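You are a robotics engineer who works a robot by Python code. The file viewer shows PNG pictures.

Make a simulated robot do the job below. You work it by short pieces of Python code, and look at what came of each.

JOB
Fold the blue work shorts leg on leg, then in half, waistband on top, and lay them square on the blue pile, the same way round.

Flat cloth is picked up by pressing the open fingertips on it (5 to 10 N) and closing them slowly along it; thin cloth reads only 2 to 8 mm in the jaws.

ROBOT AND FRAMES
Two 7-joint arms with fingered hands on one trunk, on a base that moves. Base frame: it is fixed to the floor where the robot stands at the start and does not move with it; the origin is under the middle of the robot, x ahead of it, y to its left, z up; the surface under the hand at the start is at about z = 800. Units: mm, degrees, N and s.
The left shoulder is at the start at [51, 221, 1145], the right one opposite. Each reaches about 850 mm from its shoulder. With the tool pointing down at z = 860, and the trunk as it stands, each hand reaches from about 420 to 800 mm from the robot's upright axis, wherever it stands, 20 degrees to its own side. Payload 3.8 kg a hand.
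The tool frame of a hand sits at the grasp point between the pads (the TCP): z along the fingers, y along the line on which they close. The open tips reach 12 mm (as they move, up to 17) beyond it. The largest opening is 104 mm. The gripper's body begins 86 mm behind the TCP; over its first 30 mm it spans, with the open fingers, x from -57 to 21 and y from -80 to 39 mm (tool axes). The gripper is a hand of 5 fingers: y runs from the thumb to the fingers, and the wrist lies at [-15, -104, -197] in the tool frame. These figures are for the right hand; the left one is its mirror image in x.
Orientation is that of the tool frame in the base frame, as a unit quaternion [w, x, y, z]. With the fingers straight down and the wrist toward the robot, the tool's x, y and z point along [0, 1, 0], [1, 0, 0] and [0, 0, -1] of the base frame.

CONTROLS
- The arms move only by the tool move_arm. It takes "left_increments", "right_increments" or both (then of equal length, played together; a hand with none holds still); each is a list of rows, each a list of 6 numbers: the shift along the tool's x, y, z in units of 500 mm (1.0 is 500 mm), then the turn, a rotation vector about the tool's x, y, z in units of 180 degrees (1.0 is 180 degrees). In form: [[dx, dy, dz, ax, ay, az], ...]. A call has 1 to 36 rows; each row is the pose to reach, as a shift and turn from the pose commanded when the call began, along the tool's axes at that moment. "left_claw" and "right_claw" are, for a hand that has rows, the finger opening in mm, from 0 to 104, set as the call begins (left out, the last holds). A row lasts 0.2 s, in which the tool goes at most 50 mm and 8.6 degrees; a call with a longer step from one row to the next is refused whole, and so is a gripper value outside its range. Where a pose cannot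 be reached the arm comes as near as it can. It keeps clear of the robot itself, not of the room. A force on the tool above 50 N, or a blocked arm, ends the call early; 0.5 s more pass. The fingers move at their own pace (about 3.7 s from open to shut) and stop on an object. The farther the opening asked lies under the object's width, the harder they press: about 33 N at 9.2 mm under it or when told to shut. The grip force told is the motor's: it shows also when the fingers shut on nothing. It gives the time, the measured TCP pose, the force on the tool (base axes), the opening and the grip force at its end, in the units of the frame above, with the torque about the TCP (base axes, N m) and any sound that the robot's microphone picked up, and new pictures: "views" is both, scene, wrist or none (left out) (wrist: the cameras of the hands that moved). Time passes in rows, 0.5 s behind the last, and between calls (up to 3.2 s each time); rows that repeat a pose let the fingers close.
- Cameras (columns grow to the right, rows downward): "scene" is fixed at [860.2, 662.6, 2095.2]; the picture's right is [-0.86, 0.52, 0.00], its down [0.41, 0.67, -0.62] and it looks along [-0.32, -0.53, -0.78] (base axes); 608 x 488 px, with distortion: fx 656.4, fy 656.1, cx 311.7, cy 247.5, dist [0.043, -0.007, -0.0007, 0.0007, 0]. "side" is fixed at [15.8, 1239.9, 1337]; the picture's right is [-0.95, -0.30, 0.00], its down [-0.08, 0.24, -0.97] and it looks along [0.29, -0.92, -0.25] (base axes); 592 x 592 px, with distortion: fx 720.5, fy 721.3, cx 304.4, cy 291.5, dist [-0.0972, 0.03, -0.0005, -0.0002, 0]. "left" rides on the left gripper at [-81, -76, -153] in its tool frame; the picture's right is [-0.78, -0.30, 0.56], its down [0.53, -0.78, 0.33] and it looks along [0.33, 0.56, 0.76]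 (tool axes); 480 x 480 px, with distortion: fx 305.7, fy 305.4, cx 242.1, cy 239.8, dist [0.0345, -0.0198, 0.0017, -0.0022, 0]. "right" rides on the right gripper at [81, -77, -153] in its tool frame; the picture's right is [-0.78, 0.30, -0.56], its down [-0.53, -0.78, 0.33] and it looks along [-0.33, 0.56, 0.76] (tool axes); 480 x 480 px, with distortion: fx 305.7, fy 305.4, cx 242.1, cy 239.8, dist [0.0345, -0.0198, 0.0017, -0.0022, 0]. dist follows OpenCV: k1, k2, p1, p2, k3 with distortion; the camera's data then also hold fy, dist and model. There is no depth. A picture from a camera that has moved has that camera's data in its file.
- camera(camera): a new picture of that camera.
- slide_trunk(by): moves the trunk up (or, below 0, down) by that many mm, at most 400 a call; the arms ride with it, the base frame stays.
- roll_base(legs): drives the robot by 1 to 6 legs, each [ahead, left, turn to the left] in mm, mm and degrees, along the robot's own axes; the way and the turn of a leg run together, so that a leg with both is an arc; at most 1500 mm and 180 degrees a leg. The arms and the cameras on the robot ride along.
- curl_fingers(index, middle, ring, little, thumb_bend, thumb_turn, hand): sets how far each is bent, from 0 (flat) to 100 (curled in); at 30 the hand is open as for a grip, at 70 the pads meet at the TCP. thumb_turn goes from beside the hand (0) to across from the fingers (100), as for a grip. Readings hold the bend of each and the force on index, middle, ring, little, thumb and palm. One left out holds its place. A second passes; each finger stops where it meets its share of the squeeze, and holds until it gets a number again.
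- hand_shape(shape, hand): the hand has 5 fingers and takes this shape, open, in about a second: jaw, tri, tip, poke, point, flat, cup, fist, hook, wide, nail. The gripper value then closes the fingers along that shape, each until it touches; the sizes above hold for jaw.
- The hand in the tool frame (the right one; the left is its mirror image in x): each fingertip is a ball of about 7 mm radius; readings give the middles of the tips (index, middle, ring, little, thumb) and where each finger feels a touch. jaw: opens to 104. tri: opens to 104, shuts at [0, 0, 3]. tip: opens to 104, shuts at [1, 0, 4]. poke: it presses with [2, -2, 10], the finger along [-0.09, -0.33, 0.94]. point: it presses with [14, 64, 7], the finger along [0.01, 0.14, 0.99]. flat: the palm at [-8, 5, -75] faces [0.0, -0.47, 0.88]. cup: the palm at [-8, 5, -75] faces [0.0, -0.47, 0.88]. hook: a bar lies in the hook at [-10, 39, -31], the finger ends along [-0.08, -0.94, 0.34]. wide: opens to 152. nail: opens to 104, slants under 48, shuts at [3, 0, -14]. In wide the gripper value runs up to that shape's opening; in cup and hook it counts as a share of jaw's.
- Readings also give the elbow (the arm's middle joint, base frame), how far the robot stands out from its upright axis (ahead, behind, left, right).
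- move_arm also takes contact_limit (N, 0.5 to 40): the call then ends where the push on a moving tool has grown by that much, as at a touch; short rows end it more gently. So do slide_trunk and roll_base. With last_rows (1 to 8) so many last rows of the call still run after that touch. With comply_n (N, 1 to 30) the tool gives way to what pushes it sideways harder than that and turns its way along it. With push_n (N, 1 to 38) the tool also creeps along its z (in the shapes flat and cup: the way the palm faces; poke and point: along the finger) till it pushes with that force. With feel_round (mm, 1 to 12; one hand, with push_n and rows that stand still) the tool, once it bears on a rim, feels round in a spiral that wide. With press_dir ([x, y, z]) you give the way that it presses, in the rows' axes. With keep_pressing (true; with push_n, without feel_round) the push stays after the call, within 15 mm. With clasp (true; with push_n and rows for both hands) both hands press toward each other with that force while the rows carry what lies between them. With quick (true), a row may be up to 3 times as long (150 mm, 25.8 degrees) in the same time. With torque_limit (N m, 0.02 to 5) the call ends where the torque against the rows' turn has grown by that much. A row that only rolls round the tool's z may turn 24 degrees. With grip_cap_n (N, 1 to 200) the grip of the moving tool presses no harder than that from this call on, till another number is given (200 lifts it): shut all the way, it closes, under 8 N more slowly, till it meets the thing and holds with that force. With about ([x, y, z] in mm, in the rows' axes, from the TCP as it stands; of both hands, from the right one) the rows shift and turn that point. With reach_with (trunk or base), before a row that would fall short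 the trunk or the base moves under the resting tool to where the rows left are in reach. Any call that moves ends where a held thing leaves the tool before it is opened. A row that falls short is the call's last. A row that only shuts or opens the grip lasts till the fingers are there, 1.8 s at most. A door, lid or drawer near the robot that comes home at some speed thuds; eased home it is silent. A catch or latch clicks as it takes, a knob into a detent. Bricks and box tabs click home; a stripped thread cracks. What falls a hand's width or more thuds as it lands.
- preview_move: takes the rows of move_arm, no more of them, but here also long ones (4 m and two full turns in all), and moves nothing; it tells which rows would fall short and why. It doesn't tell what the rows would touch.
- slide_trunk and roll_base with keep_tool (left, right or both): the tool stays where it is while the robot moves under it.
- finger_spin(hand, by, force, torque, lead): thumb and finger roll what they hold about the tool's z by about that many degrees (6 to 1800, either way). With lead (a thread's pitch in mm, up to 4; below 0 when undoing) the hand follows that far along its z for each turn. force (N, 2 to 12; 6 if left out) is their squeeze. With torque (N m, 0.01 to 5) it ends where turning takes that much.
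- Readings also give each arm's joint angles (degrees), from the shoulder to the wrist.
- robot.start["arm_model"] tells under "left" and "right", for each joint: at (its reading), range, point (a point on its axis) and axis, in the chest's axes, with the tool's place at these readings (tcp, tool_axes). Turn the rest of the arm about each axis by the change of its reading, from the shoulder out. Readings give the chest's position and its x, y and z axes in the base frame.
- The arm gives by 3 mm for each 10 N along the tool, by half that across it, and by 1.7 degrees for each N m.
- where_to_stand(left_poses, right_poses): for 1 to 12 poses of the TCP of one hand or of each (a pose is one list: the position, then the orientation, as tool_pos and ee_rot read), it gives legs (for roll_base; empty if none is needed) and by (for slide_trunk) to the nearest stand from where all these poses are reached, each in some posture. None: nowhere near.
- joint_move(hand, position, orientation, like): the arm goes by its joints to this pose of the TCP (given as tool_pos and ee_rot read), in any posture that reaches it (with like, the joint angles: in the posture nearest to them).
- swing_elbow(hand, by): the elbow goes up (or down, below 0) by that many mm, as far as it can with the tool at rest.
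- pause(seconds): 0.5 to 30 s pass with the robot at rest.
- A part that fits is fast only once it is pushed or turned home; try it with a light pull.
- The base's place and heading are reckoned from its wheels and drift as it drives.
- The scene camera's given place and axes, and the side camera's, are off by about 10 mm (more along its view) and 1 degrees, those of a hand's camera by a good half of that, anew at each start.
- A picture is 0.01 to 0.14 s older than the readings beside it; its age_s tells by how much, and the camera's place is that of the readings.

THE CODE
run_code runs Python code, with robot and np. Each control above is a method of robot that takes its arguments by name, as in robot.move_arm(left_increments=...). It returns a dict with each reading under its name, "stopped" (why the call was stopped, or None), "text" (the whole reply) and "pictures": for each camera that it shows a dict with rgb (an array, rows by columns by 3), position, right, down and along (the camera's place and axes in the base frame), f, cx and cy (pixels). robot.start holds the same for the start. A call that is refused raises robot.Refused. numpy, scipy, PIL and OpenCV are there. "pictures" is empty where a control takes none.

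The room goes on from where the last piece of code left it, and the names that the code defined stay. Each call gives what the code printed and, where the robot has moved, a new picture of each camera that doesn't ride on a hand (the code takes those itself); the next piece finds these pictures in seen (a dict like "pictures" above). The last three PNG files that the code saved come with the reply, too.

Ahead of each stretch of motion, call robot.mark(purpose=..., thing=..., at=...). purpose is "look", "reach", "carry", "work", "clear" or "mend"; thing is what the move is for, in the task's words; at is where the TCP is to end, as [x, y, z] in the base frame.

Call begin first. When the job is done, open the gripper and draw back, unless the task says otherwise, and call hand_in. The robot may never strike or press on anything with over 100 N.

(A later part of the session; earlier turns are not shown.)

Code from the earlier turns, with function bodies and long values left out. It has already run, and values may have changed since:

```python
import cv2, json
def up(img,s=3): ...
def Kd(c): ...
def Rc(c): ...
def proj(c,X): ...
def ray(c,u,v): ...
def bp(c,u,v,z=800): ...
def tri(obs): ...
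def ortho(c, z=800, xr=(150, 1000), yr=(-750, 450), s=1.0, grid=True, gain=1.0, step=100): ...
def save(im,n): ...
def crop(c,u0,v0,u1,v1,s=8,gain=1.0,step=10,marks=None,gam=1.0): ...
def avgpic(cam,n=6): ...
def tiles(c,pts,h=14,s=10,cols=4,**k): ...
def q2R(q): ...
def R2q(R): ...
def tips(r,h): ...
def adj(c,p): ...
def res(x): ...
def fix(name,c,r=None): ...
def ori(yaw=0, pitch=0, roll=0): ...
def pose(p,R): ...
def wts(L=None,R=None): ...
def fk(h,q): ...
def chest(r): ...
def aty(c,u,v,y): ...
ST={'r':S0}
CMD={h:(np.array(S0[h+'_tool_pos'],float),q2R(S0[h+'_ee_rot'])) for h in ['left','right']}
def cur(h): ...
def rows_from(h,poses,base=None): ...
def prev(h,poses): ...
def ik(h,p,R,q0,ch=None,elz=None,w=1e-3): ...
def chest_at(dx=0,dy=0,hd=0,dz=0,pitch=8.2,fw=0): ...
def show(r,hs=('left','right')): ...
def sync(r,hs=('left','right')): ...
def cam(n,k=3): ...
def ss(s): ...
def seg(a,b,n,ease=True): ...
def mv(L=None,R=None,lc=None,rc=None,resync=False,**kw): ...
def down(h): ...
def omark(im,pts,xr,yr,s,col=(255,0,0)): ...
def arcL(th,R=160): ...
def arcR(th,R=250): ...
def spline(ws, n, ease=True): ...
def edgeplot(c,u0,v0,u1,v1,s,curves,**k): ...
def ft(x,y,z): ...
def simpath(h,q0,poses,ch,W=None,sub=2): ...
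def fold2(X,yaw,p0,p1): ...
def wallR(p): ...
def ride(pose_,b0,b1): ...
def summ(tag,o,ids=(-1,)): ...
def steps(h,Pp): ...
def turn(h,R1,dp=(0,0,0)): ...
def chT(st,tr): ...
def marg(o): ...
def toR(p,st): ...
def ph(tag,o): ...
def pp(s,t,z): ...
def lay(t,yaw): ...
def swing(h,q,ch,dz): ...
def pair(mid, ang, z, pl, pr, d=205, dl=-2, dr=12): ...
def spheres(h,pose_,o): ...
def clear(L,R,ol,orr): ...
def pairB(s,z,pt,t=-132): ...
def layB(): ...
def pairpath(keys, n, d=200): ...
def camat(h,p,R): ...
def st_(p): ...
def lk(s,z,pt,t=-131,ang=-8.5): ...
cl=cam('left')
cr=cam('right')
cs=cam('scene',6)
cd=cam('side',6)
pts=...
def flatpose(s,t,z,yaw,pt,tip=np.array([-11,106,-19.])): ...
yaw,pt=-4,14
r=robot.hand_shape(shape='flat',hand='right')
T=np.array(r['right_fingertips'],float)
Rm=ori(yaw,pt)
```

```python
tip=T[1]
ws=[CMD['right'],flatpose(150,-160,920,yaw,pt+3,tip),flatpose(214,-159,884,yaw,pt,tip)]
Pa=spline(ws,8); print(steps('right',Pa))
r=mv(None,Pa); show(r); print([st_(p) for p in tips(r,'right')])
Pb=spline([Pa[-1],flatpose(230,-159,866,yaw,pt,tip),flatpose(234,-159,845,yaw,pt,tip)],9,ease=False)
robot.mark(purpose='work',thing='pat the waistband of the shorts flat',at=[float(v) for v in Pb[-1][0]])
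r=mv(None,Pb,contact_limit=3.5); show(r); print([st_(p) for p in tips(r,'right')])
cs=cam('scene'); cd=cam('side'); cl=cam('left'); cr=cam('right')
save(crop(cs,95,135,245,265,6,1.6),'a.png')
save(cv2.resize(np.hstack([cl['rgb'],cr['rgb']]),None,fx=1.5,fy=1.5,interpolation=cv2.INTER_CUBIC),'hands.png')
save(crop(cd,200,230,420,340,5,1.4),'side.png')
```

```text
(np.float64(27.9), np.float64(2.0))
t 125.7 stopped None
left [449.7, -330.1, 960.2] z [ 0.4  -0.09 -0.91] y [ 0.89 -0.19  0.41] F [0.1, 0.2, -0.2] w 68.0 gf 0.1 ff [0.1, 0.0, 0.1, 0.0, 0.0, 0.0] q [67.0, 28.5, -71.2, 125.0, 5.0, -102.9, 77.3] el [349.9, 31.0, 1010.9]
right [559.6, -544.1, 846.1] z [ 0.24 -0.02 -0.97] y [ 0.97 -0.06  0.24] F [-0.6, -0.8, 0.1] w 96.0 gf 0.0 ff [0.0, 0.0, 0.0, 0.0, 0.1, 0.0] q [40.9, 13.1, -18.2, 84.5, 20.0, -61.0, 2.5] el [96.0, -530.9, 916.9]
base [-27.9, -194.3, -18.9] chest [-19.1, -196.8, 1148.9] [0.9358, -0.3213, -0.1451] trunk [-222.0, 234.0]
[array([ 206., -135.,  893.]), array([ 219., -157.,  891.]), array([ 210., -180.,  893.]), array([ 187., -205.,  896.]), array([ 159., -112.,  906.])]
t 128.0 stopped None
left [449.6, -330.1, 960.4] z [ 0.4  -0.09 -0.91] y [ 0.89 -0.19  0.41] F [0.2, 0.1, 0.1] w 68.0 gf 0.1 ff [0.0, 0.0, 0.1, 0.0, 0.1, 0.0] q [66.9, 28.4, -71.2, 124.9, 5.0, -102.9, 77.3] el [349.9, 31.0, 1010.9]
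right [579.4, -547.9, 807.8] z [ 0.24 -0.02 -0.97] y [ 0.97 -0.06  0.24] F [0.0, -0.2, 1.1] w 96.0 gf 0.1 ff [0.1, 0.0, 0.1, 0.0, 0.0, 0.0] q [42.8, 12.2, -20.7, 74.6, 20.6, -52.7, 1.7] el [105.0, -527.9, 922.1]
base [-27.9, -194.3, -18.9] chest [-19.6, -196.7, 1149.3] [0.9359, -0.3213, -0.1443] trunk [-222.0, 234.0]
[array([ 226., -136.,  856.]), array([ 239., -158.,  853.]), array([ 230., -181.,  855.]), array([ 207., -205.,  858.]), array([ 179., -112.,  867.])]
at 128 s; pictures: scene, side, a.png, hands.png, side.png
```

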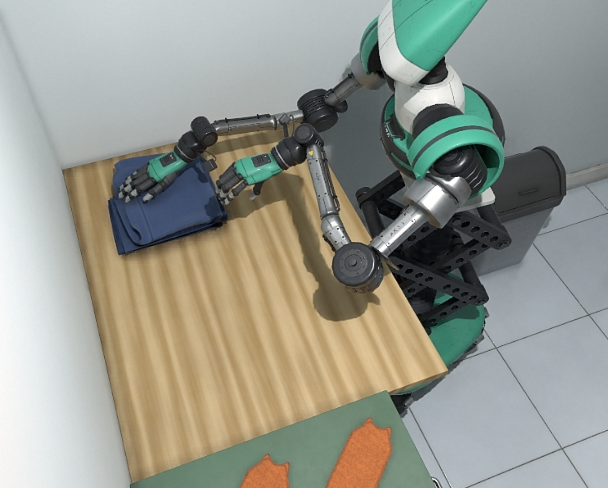

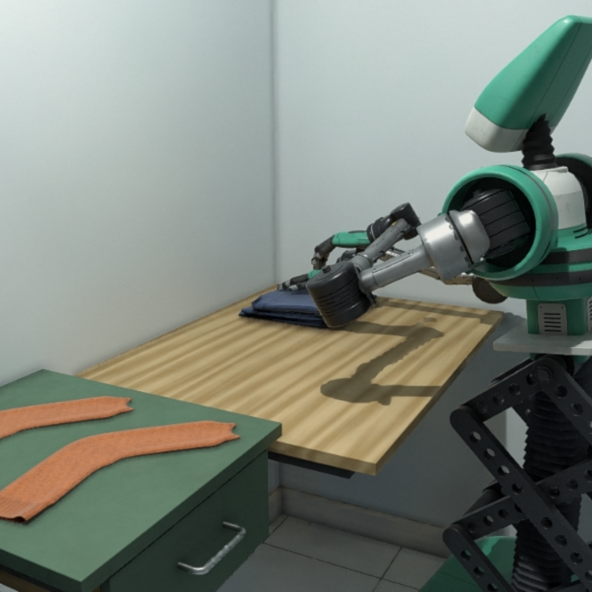

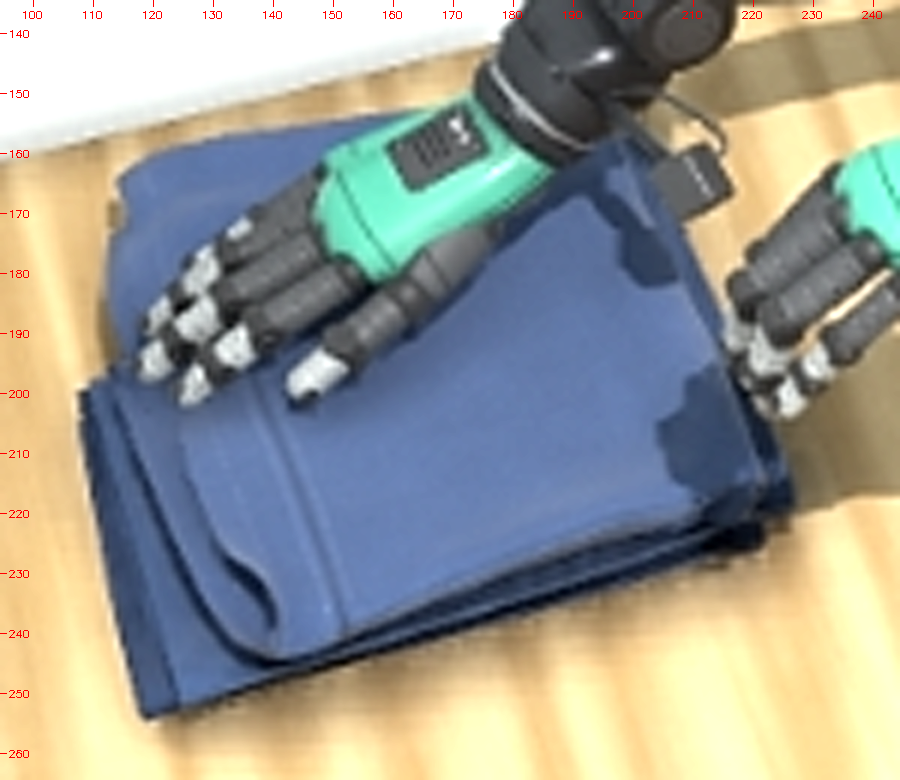

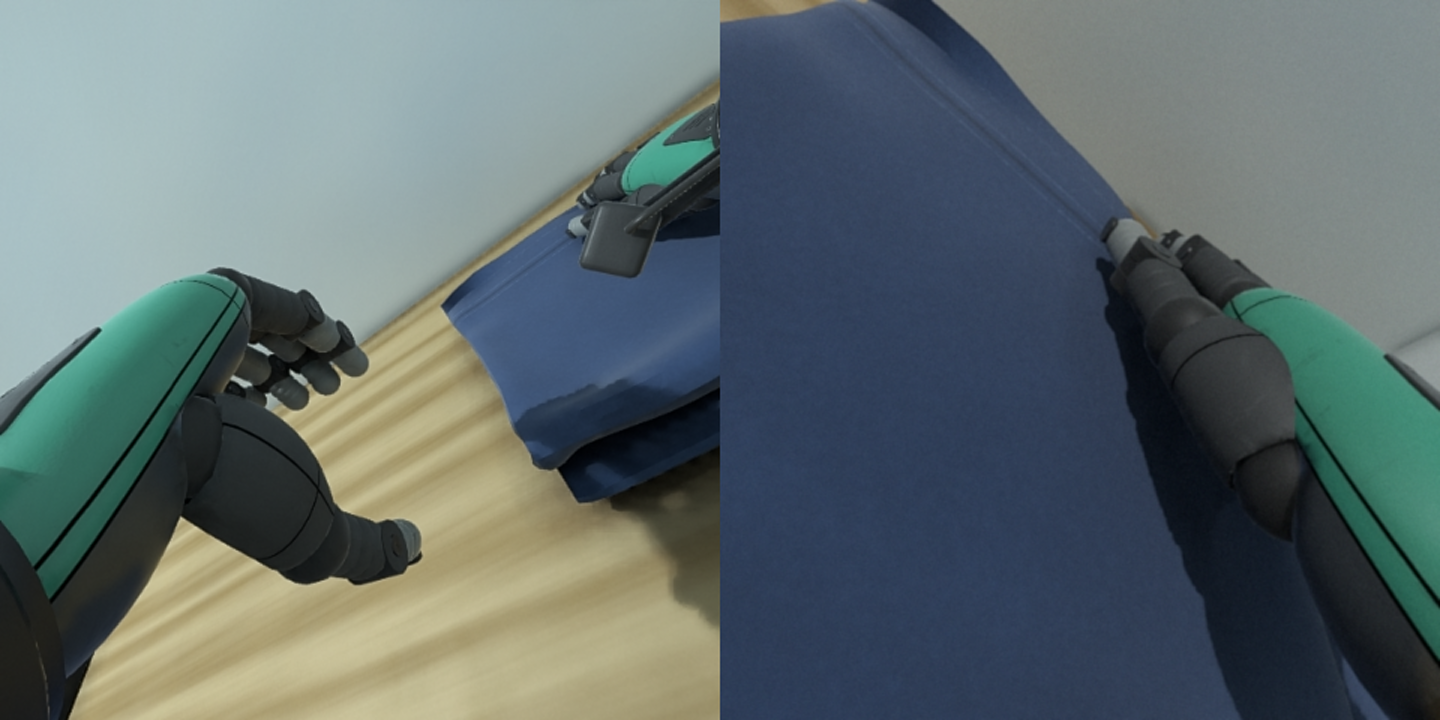

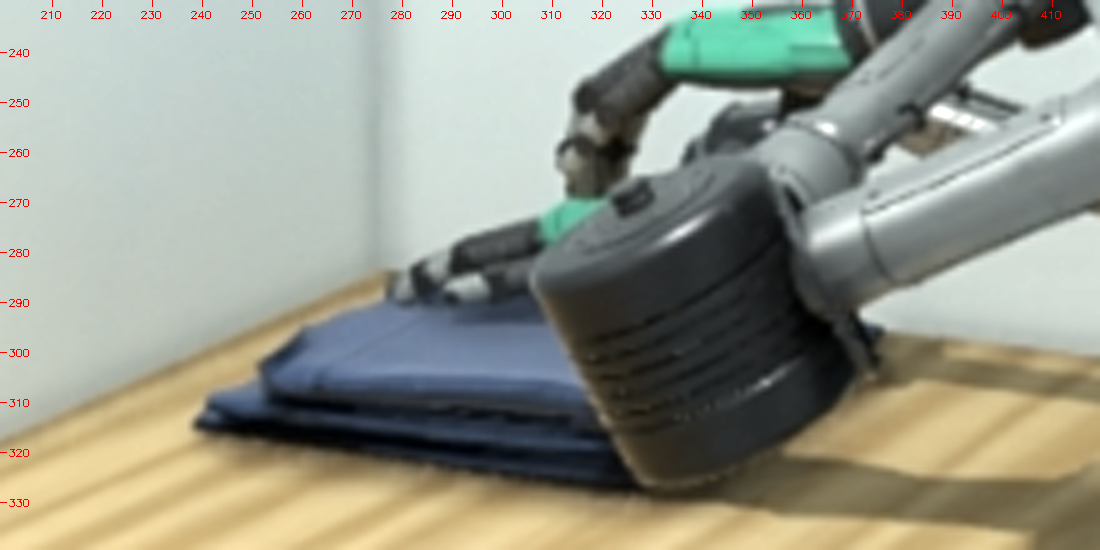

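```python
p0,R0=CMD['right']
Pc=[(p0+[0,0,-2.5*i],R0) for i in range(1,7)]
robot.mark(purpose='work',thing='pat the waistband of the shorts flat',at=[float(v) for v in Pc[-1][0]])
r=mv(None,Pc,contact_limit=3.0); show(r); print([st_(p) for p in tips(r,'right')])
p1,R1_=CMD['right']
Pd=spline([(p1,R1_),(p1+[-4,0,40],R1_),(np.array([520,-548,905.]),ori(-3,17)),(np.array([440,-545,950.]),ori(-3,22))],9)
oR=simpath('right',r['right_joint angles'],Pd,chest(r)); oL=simpath('left',r['left_joint angles'],[CMD['left']]*9,chest(r))
print([int(wallR(x[2])) for x in oR],[x[2].round(0) for x in oR],clear([CMD['left']]*9,Pd,oL,oR),steps('right',Pd))
assert min(wallR(x[2]) for x in oR)>80
robot.mark(purpose='clear',thing='folded blue work shorts',at=[float(v) for v in Pd[-1][0]])
r=mv(None,Pd); show(r)
cs=cam('scene',5); cd=cam('side',5); cl=cam('left'); cr=cam('right')
save(crop(cs,95,135,245,265,6,1.6),'a.png')
save(cv2.resize(np.hstack([cl['rgb'],cr['rgb']]),None,fx=1.5,fy=1.5,interpolation=cv2.INTER_CUBIC),'hands.png')
save(crop(cd,200,230,420,340,5,1.4),'side.png')
```

```text
t 129.4 stopped stopped in row 4 (right hand): the force on the tool changed by as much as was asked; the commanded pose now lies on the row's line, as far along as the tool got
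left [449.6, -330.0, 960.3] z [ 0.4  -0.09 -0.91] y [ 0.89 -0.19  0.41] F [0.2, -0.1, -0.1] w 68.0 gf 0.0 ff [0.0, 0.0, 0.0, 0.0, 0.1, 0.1] q [66.9, 28.4, -71.2, 124.9, 5.0, -102.9, 77.3] el [349.9, 31.0, 1010.9]
right [580.6, -547.6, 804.7] z [ 0.25 -0.02 -0.97] y [ 0.96 -0.07  0.26] F [0.5, -0.5, 3.0] w 96.0 gf 0.0 ff [0.0, 0.0, 0.0, 0.0, 0.0, 0.1] q [42.4, 12.2, -20.6, 74.3, 20.6, -51.4, 1.6] el [104.0, -527.1, 921.0]
base [-27.9, -194.3, -18.9] chest [-19.5, -196.6, 1149.2] [0.9359, -0.3212, -0.1443] trunk [-222.0, 234.0]
[array([ 226., -136.,  853.]), array([ 238., -157.,  850.]), array([ 231., -181.,  853.]), array([ 209., -204.,  856.]), array([ 180., -112.,  865.])]
[141, 138, 131, 121, 111, 103, 96, 91, 87] [array([ 105., -529.,  924.]), array([ 106., -533.,  926.]), array([ 100., -538.,  924.]), array([  85., -546.,  919.]), array([  68., -554.,  913.]), array([  50., -559.,  908.]), array([  33., -563.,  903.]), array([  17., -566.,  900.]), array([   5., -567.,  898.])] [85, 83, 78, 80, 78, 56, 37, 26, 20] (np.float64(31.2), np.float64(1.5))
t 131.8 stopped None
left [449.8, -330.1, 960.2] z [ 0.4  -0.09 -0.91] y [ 0.89 -0.19  0.41] F [-0.1, 0.1, 0.0] w 68.0 gf 0.0 ff [0.0, 0.1, 0.0, 0.0, 0.0, 0.1] q [66.9, 28.4, -71.2, 124.9, 5.0, -102.9, 77.3] el [349.9, 31.0, 1010.9]
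right [441.1, -545.1, 950.0] z [ 0.36 -0.03 -0.93] y [ 0.93 -0.05  0.36] F [0.2, -0.4, -0.1] w 0.0 gf 0.1 ff [0.0, 0.0, 0.1, 0.1, 0.1, 0.0] q [25.7, 25.2, -8.4, 122.0, 26.4, -73.5, 8.4] el [7.9, -567.9, 898.9]
base [-27.9, -194.3, -18.9] chest [-19.3, -196.8, 1149.2] [0.9359, -0.3213, -0.1446] trunk [-222.0, 234.0]
at 132 s; pictures: scene, side, a.png, hands.png, side.png
```

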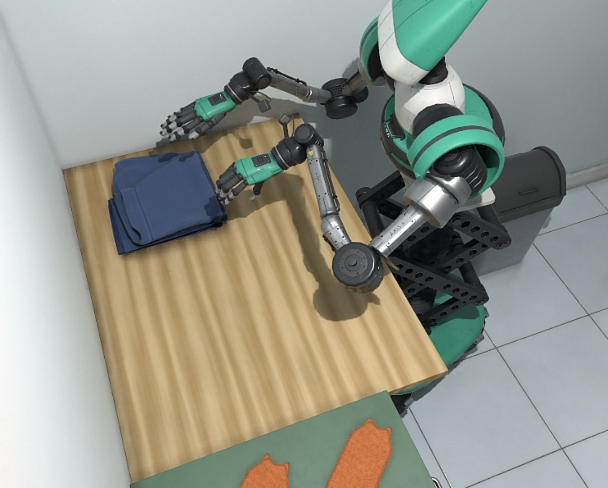

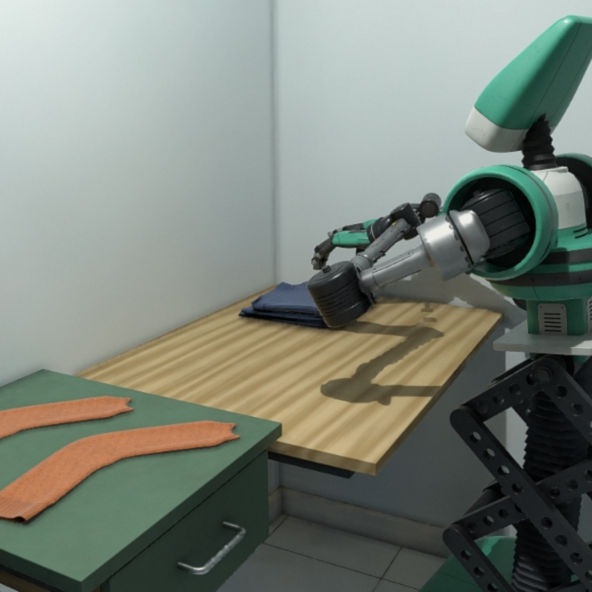

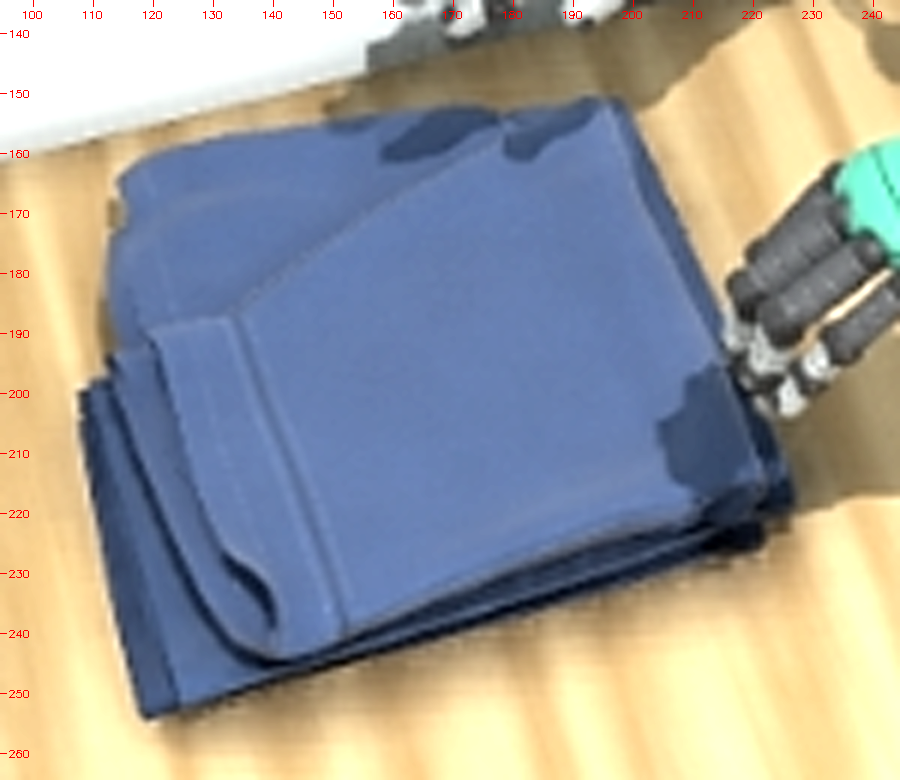

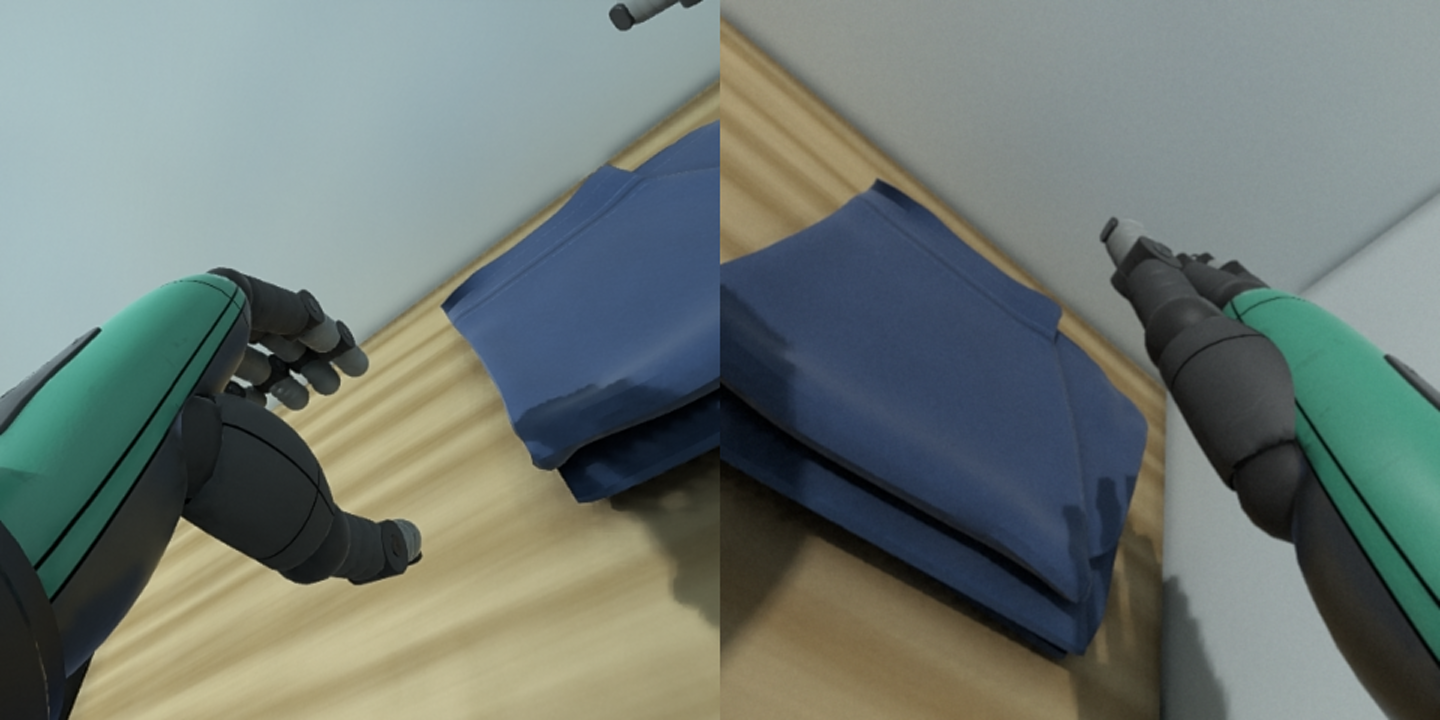

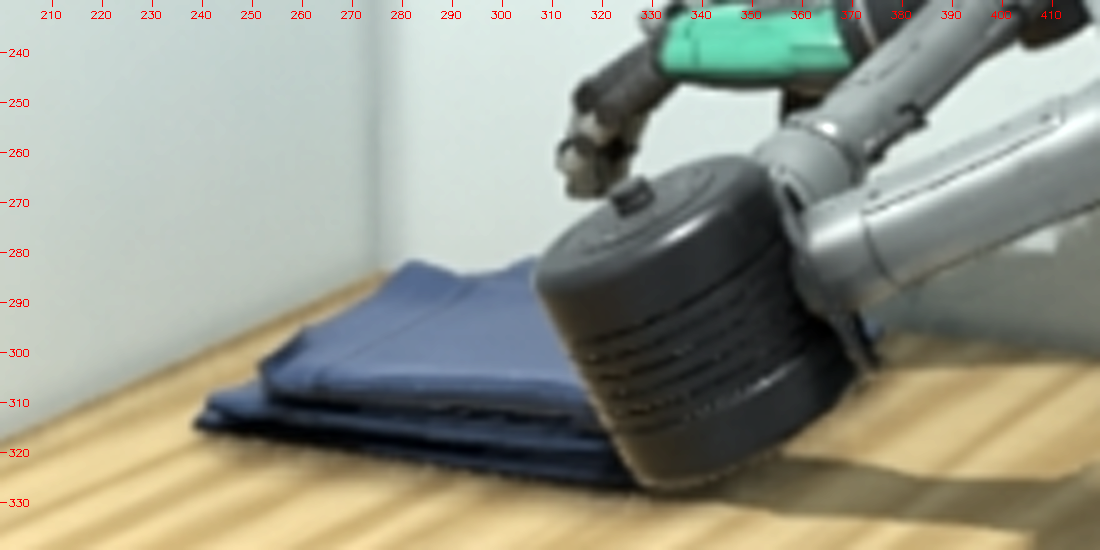

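```python
print(r['text'])
s0=robot.start['pictures']['scene']['rgb']; s1=cs['rgb'].astype(np.uint8)
save(np.hstack([s0,s1]),'cmp.png')
o0=ortho(fix('scene',robot.start['pictures']['scene']),z=826,xr=(380,790),yr=(-740,-320),s=1.5,gain=1.5,step=50)
o1=ortho(cs,z=846,xr=(380,790),yr=(-740,-320),s=1.5,gain=1.5,step=50)
save(np.hstack([o0,o1]),'o1.png')
```

```text
time_s: 131.8
left_tool_pos: [449.8, -330.1, 960.2]
left_ee_rot: [0.162, 0.76, 0.615, 0.131]
left_wrist_force: [-0.1, 0.1, 0.0]
left_ft_torque: [0.0, -0.01, -0.01]
left_grip_width: 68.0
left_grip_force: 0.0
left_shape: jaw
left_bend: [44.0, 44.0, 45.0, 45.0, 44.0, 99.0]
left_finger forces: [0.0, 0.1, 0.0, 0.0, 0.0, 0.1]
left_fingertips: [[-5.5, 39.7, 3.5], [10.8, 39.8, 4.1], [28.2, 39.3, 0.1], [42.4, 42.8, -13.0], [0.0, -41.2, 2.3]]
left_joint angles: [66.9, 28.4, -71.2, 124.9, 5.0, -102.9, 77.3]
left_elbow: [349.9, 31.0, 1010.9]
right_tool_pos: [441.1, -545.1, 950.0]
right_ee_rot: [0.136, 0.714, 0.676, 0.125]
right_wrist_force: [0.2, -0.4, -0.1]
right_ft_torque: [0.05, 0.0, 0.03]
right_grip_width: 0.0
right_grip_force: 0.1
right_shape: flat
right_bend: [1.0, 0.0, 0.0, 1.0, 70.0, 0.0]
right_finger forces: [0.0, 0.0, 0.1, 0.1, 0.1, 0.0]
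right_fingertips: [[10.9, 93.6, -21.0], [-10.8, 106.2, -20.0], [-33.0, 97.4, -24.0], [-55.5, 74.0, -33.8], [40.3, 56.9, -47.2]]
right_joint angles: [25.7, 25.2, -8.4, 122.0, 26.4, -73.5, 8.4]
right_elbow: [7.9, -567.9, 898.9]
right joints allow a turn about the tool's z of: [110.0, -200.0]
trunk travel left (down, up): [-222.0, 234.0]
robot x, y, heading: [-27.9, -194.3, -18.9]
stands out: [660.0, 330.0, 400.0, 410.0]
chest position: [-19.3, -196.8, 1149.2]
chest axes: [[0.9359, -0.3213, -0.1446], [0.3247, 0.9458, 0.0], [0.1368, -0.047, 0.9895]]
at 132 s; pictures: cmp.png, o1.png
```

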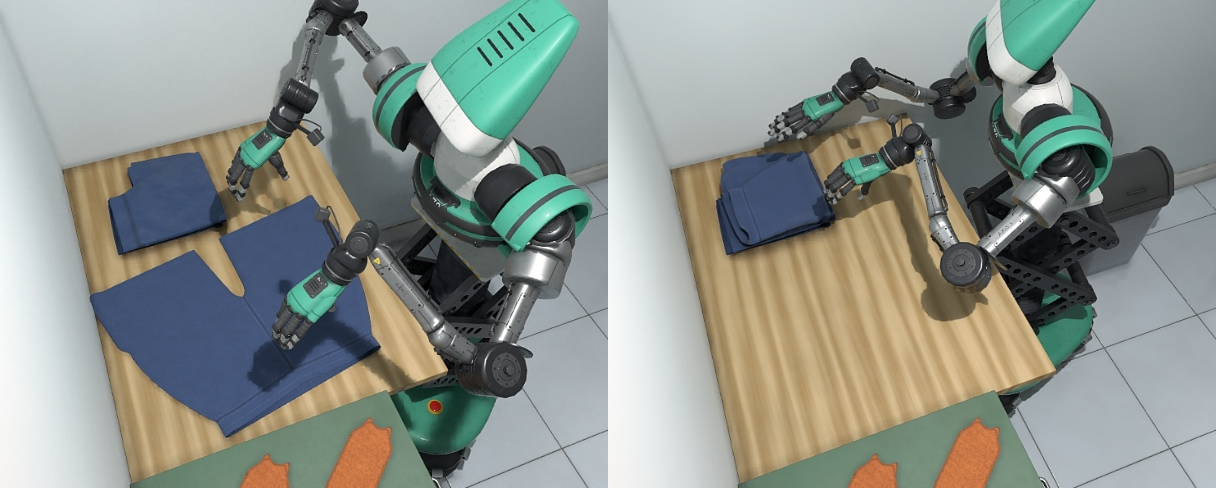

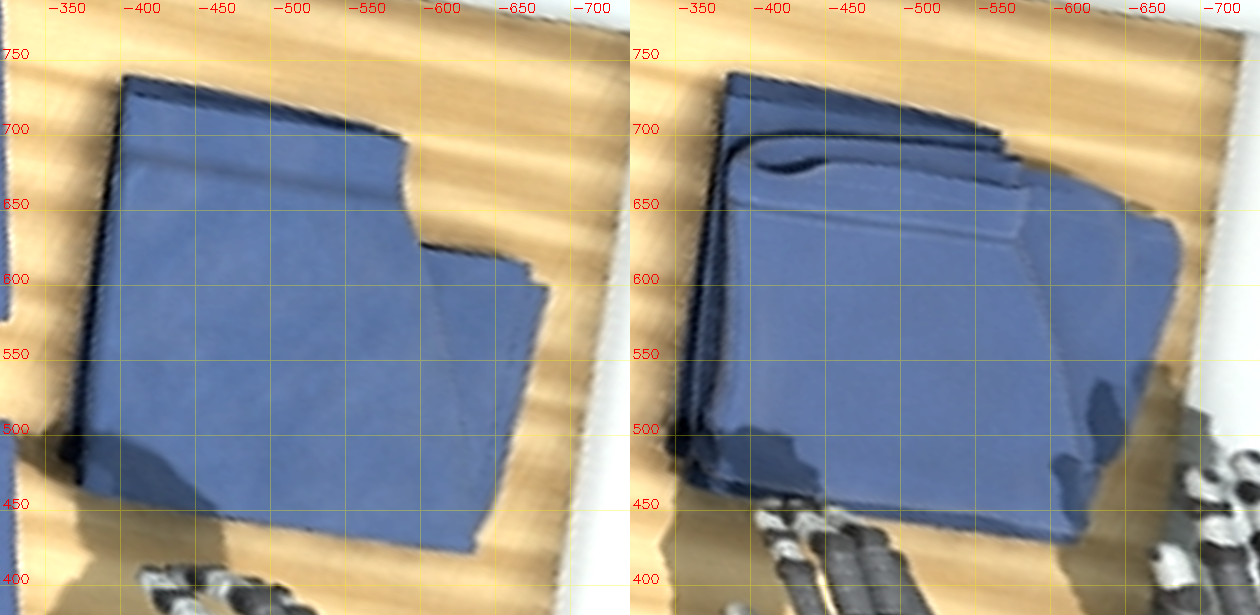

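```python
robot.mark(purpose='clear',thing='folded blue work shorts',at=[441.,-545.,950.])
r=robot.hand_shape(shape='jaw',hand='right'); ST['r']=r; show(r)
cs=cam('scene',4); save(crop(cs,80,80,320,280,4,1.4),'a.png')
```

```text
t 132.7 stopped None
left [449.7, -330.3, 960.3] z [ 0.4  -0.09 -0.91] y [ 0.89 -0.19  0.41] F [0.1, 0.1, 0.0] w 68.0 gf 0.0 ff [0.0, 0.0, 0.0, 0.0, 0.0, 0.0] q [66.9, 28.4, -71.2, 124.9, 5.0, -102.9, 77.3] el [349.9, 31.0, 1010.9]
right [441.2, -545.1, 949.8] z [ 0.36 -0.03 -0.93] y [ 0.93 -0.05  0.36] F [0.0, -0.3, -0.3] w 97.6 gf 0.1 ff [0.0, 0.0, 0.1, 0.0, 0.0, 0.1] q [25.7, 25.2, -8.5, 121.9, 26.5, -73.5, 8.4] el [8.8, -568.1, 899.0]
base [-27.9, -194.3, -18.9] chest [-19.4, -196.8, 1149.2] [0.9359, -0.3213, -0.1445] trunk [-222.0, 234.0]
at 134 s; pictures: scene, side, a.png
```

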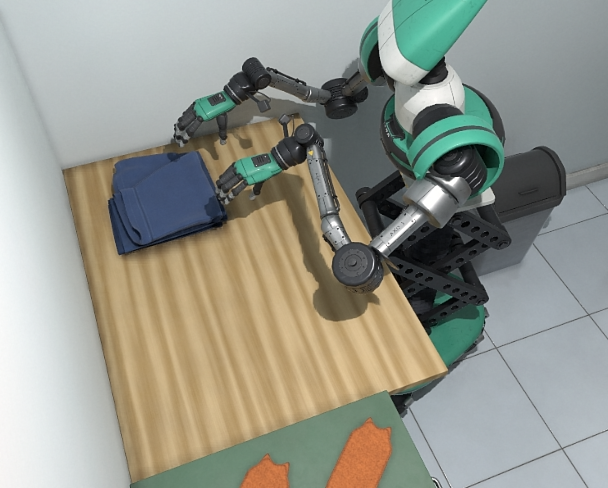

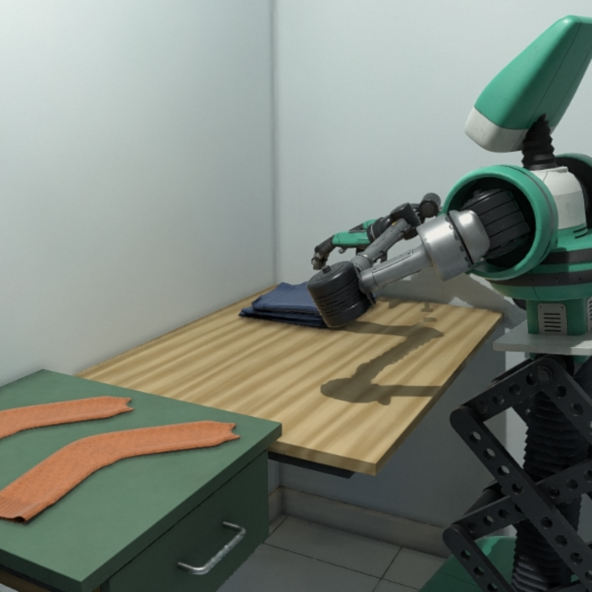

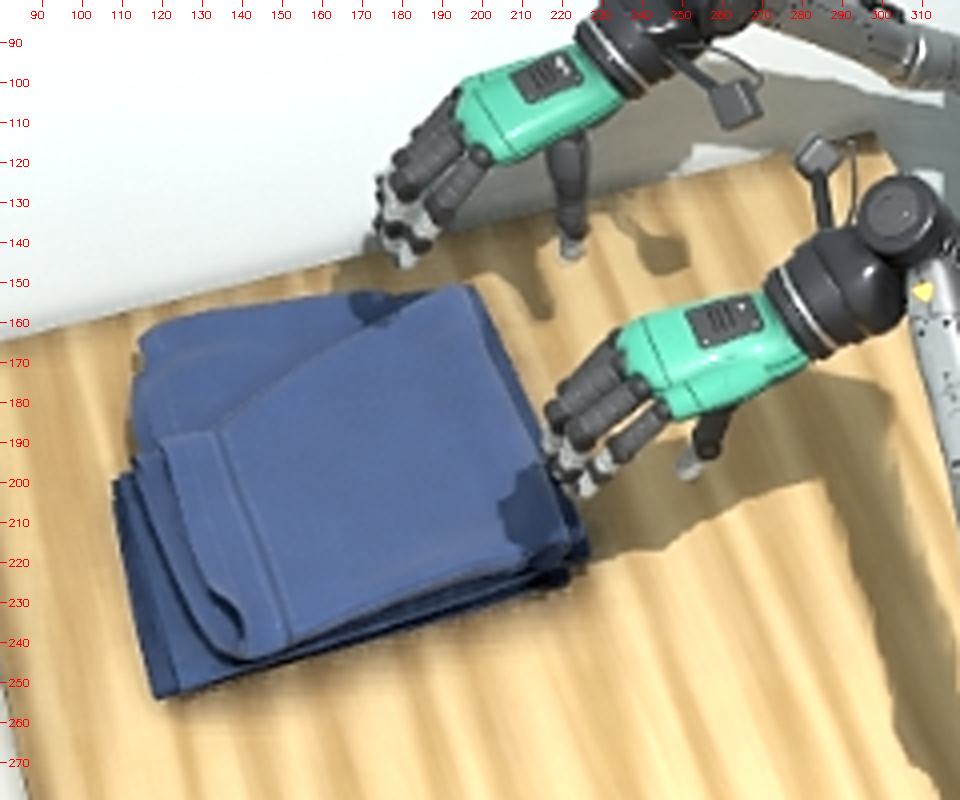

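Request:
hand_in()

```text
Handed in.
```

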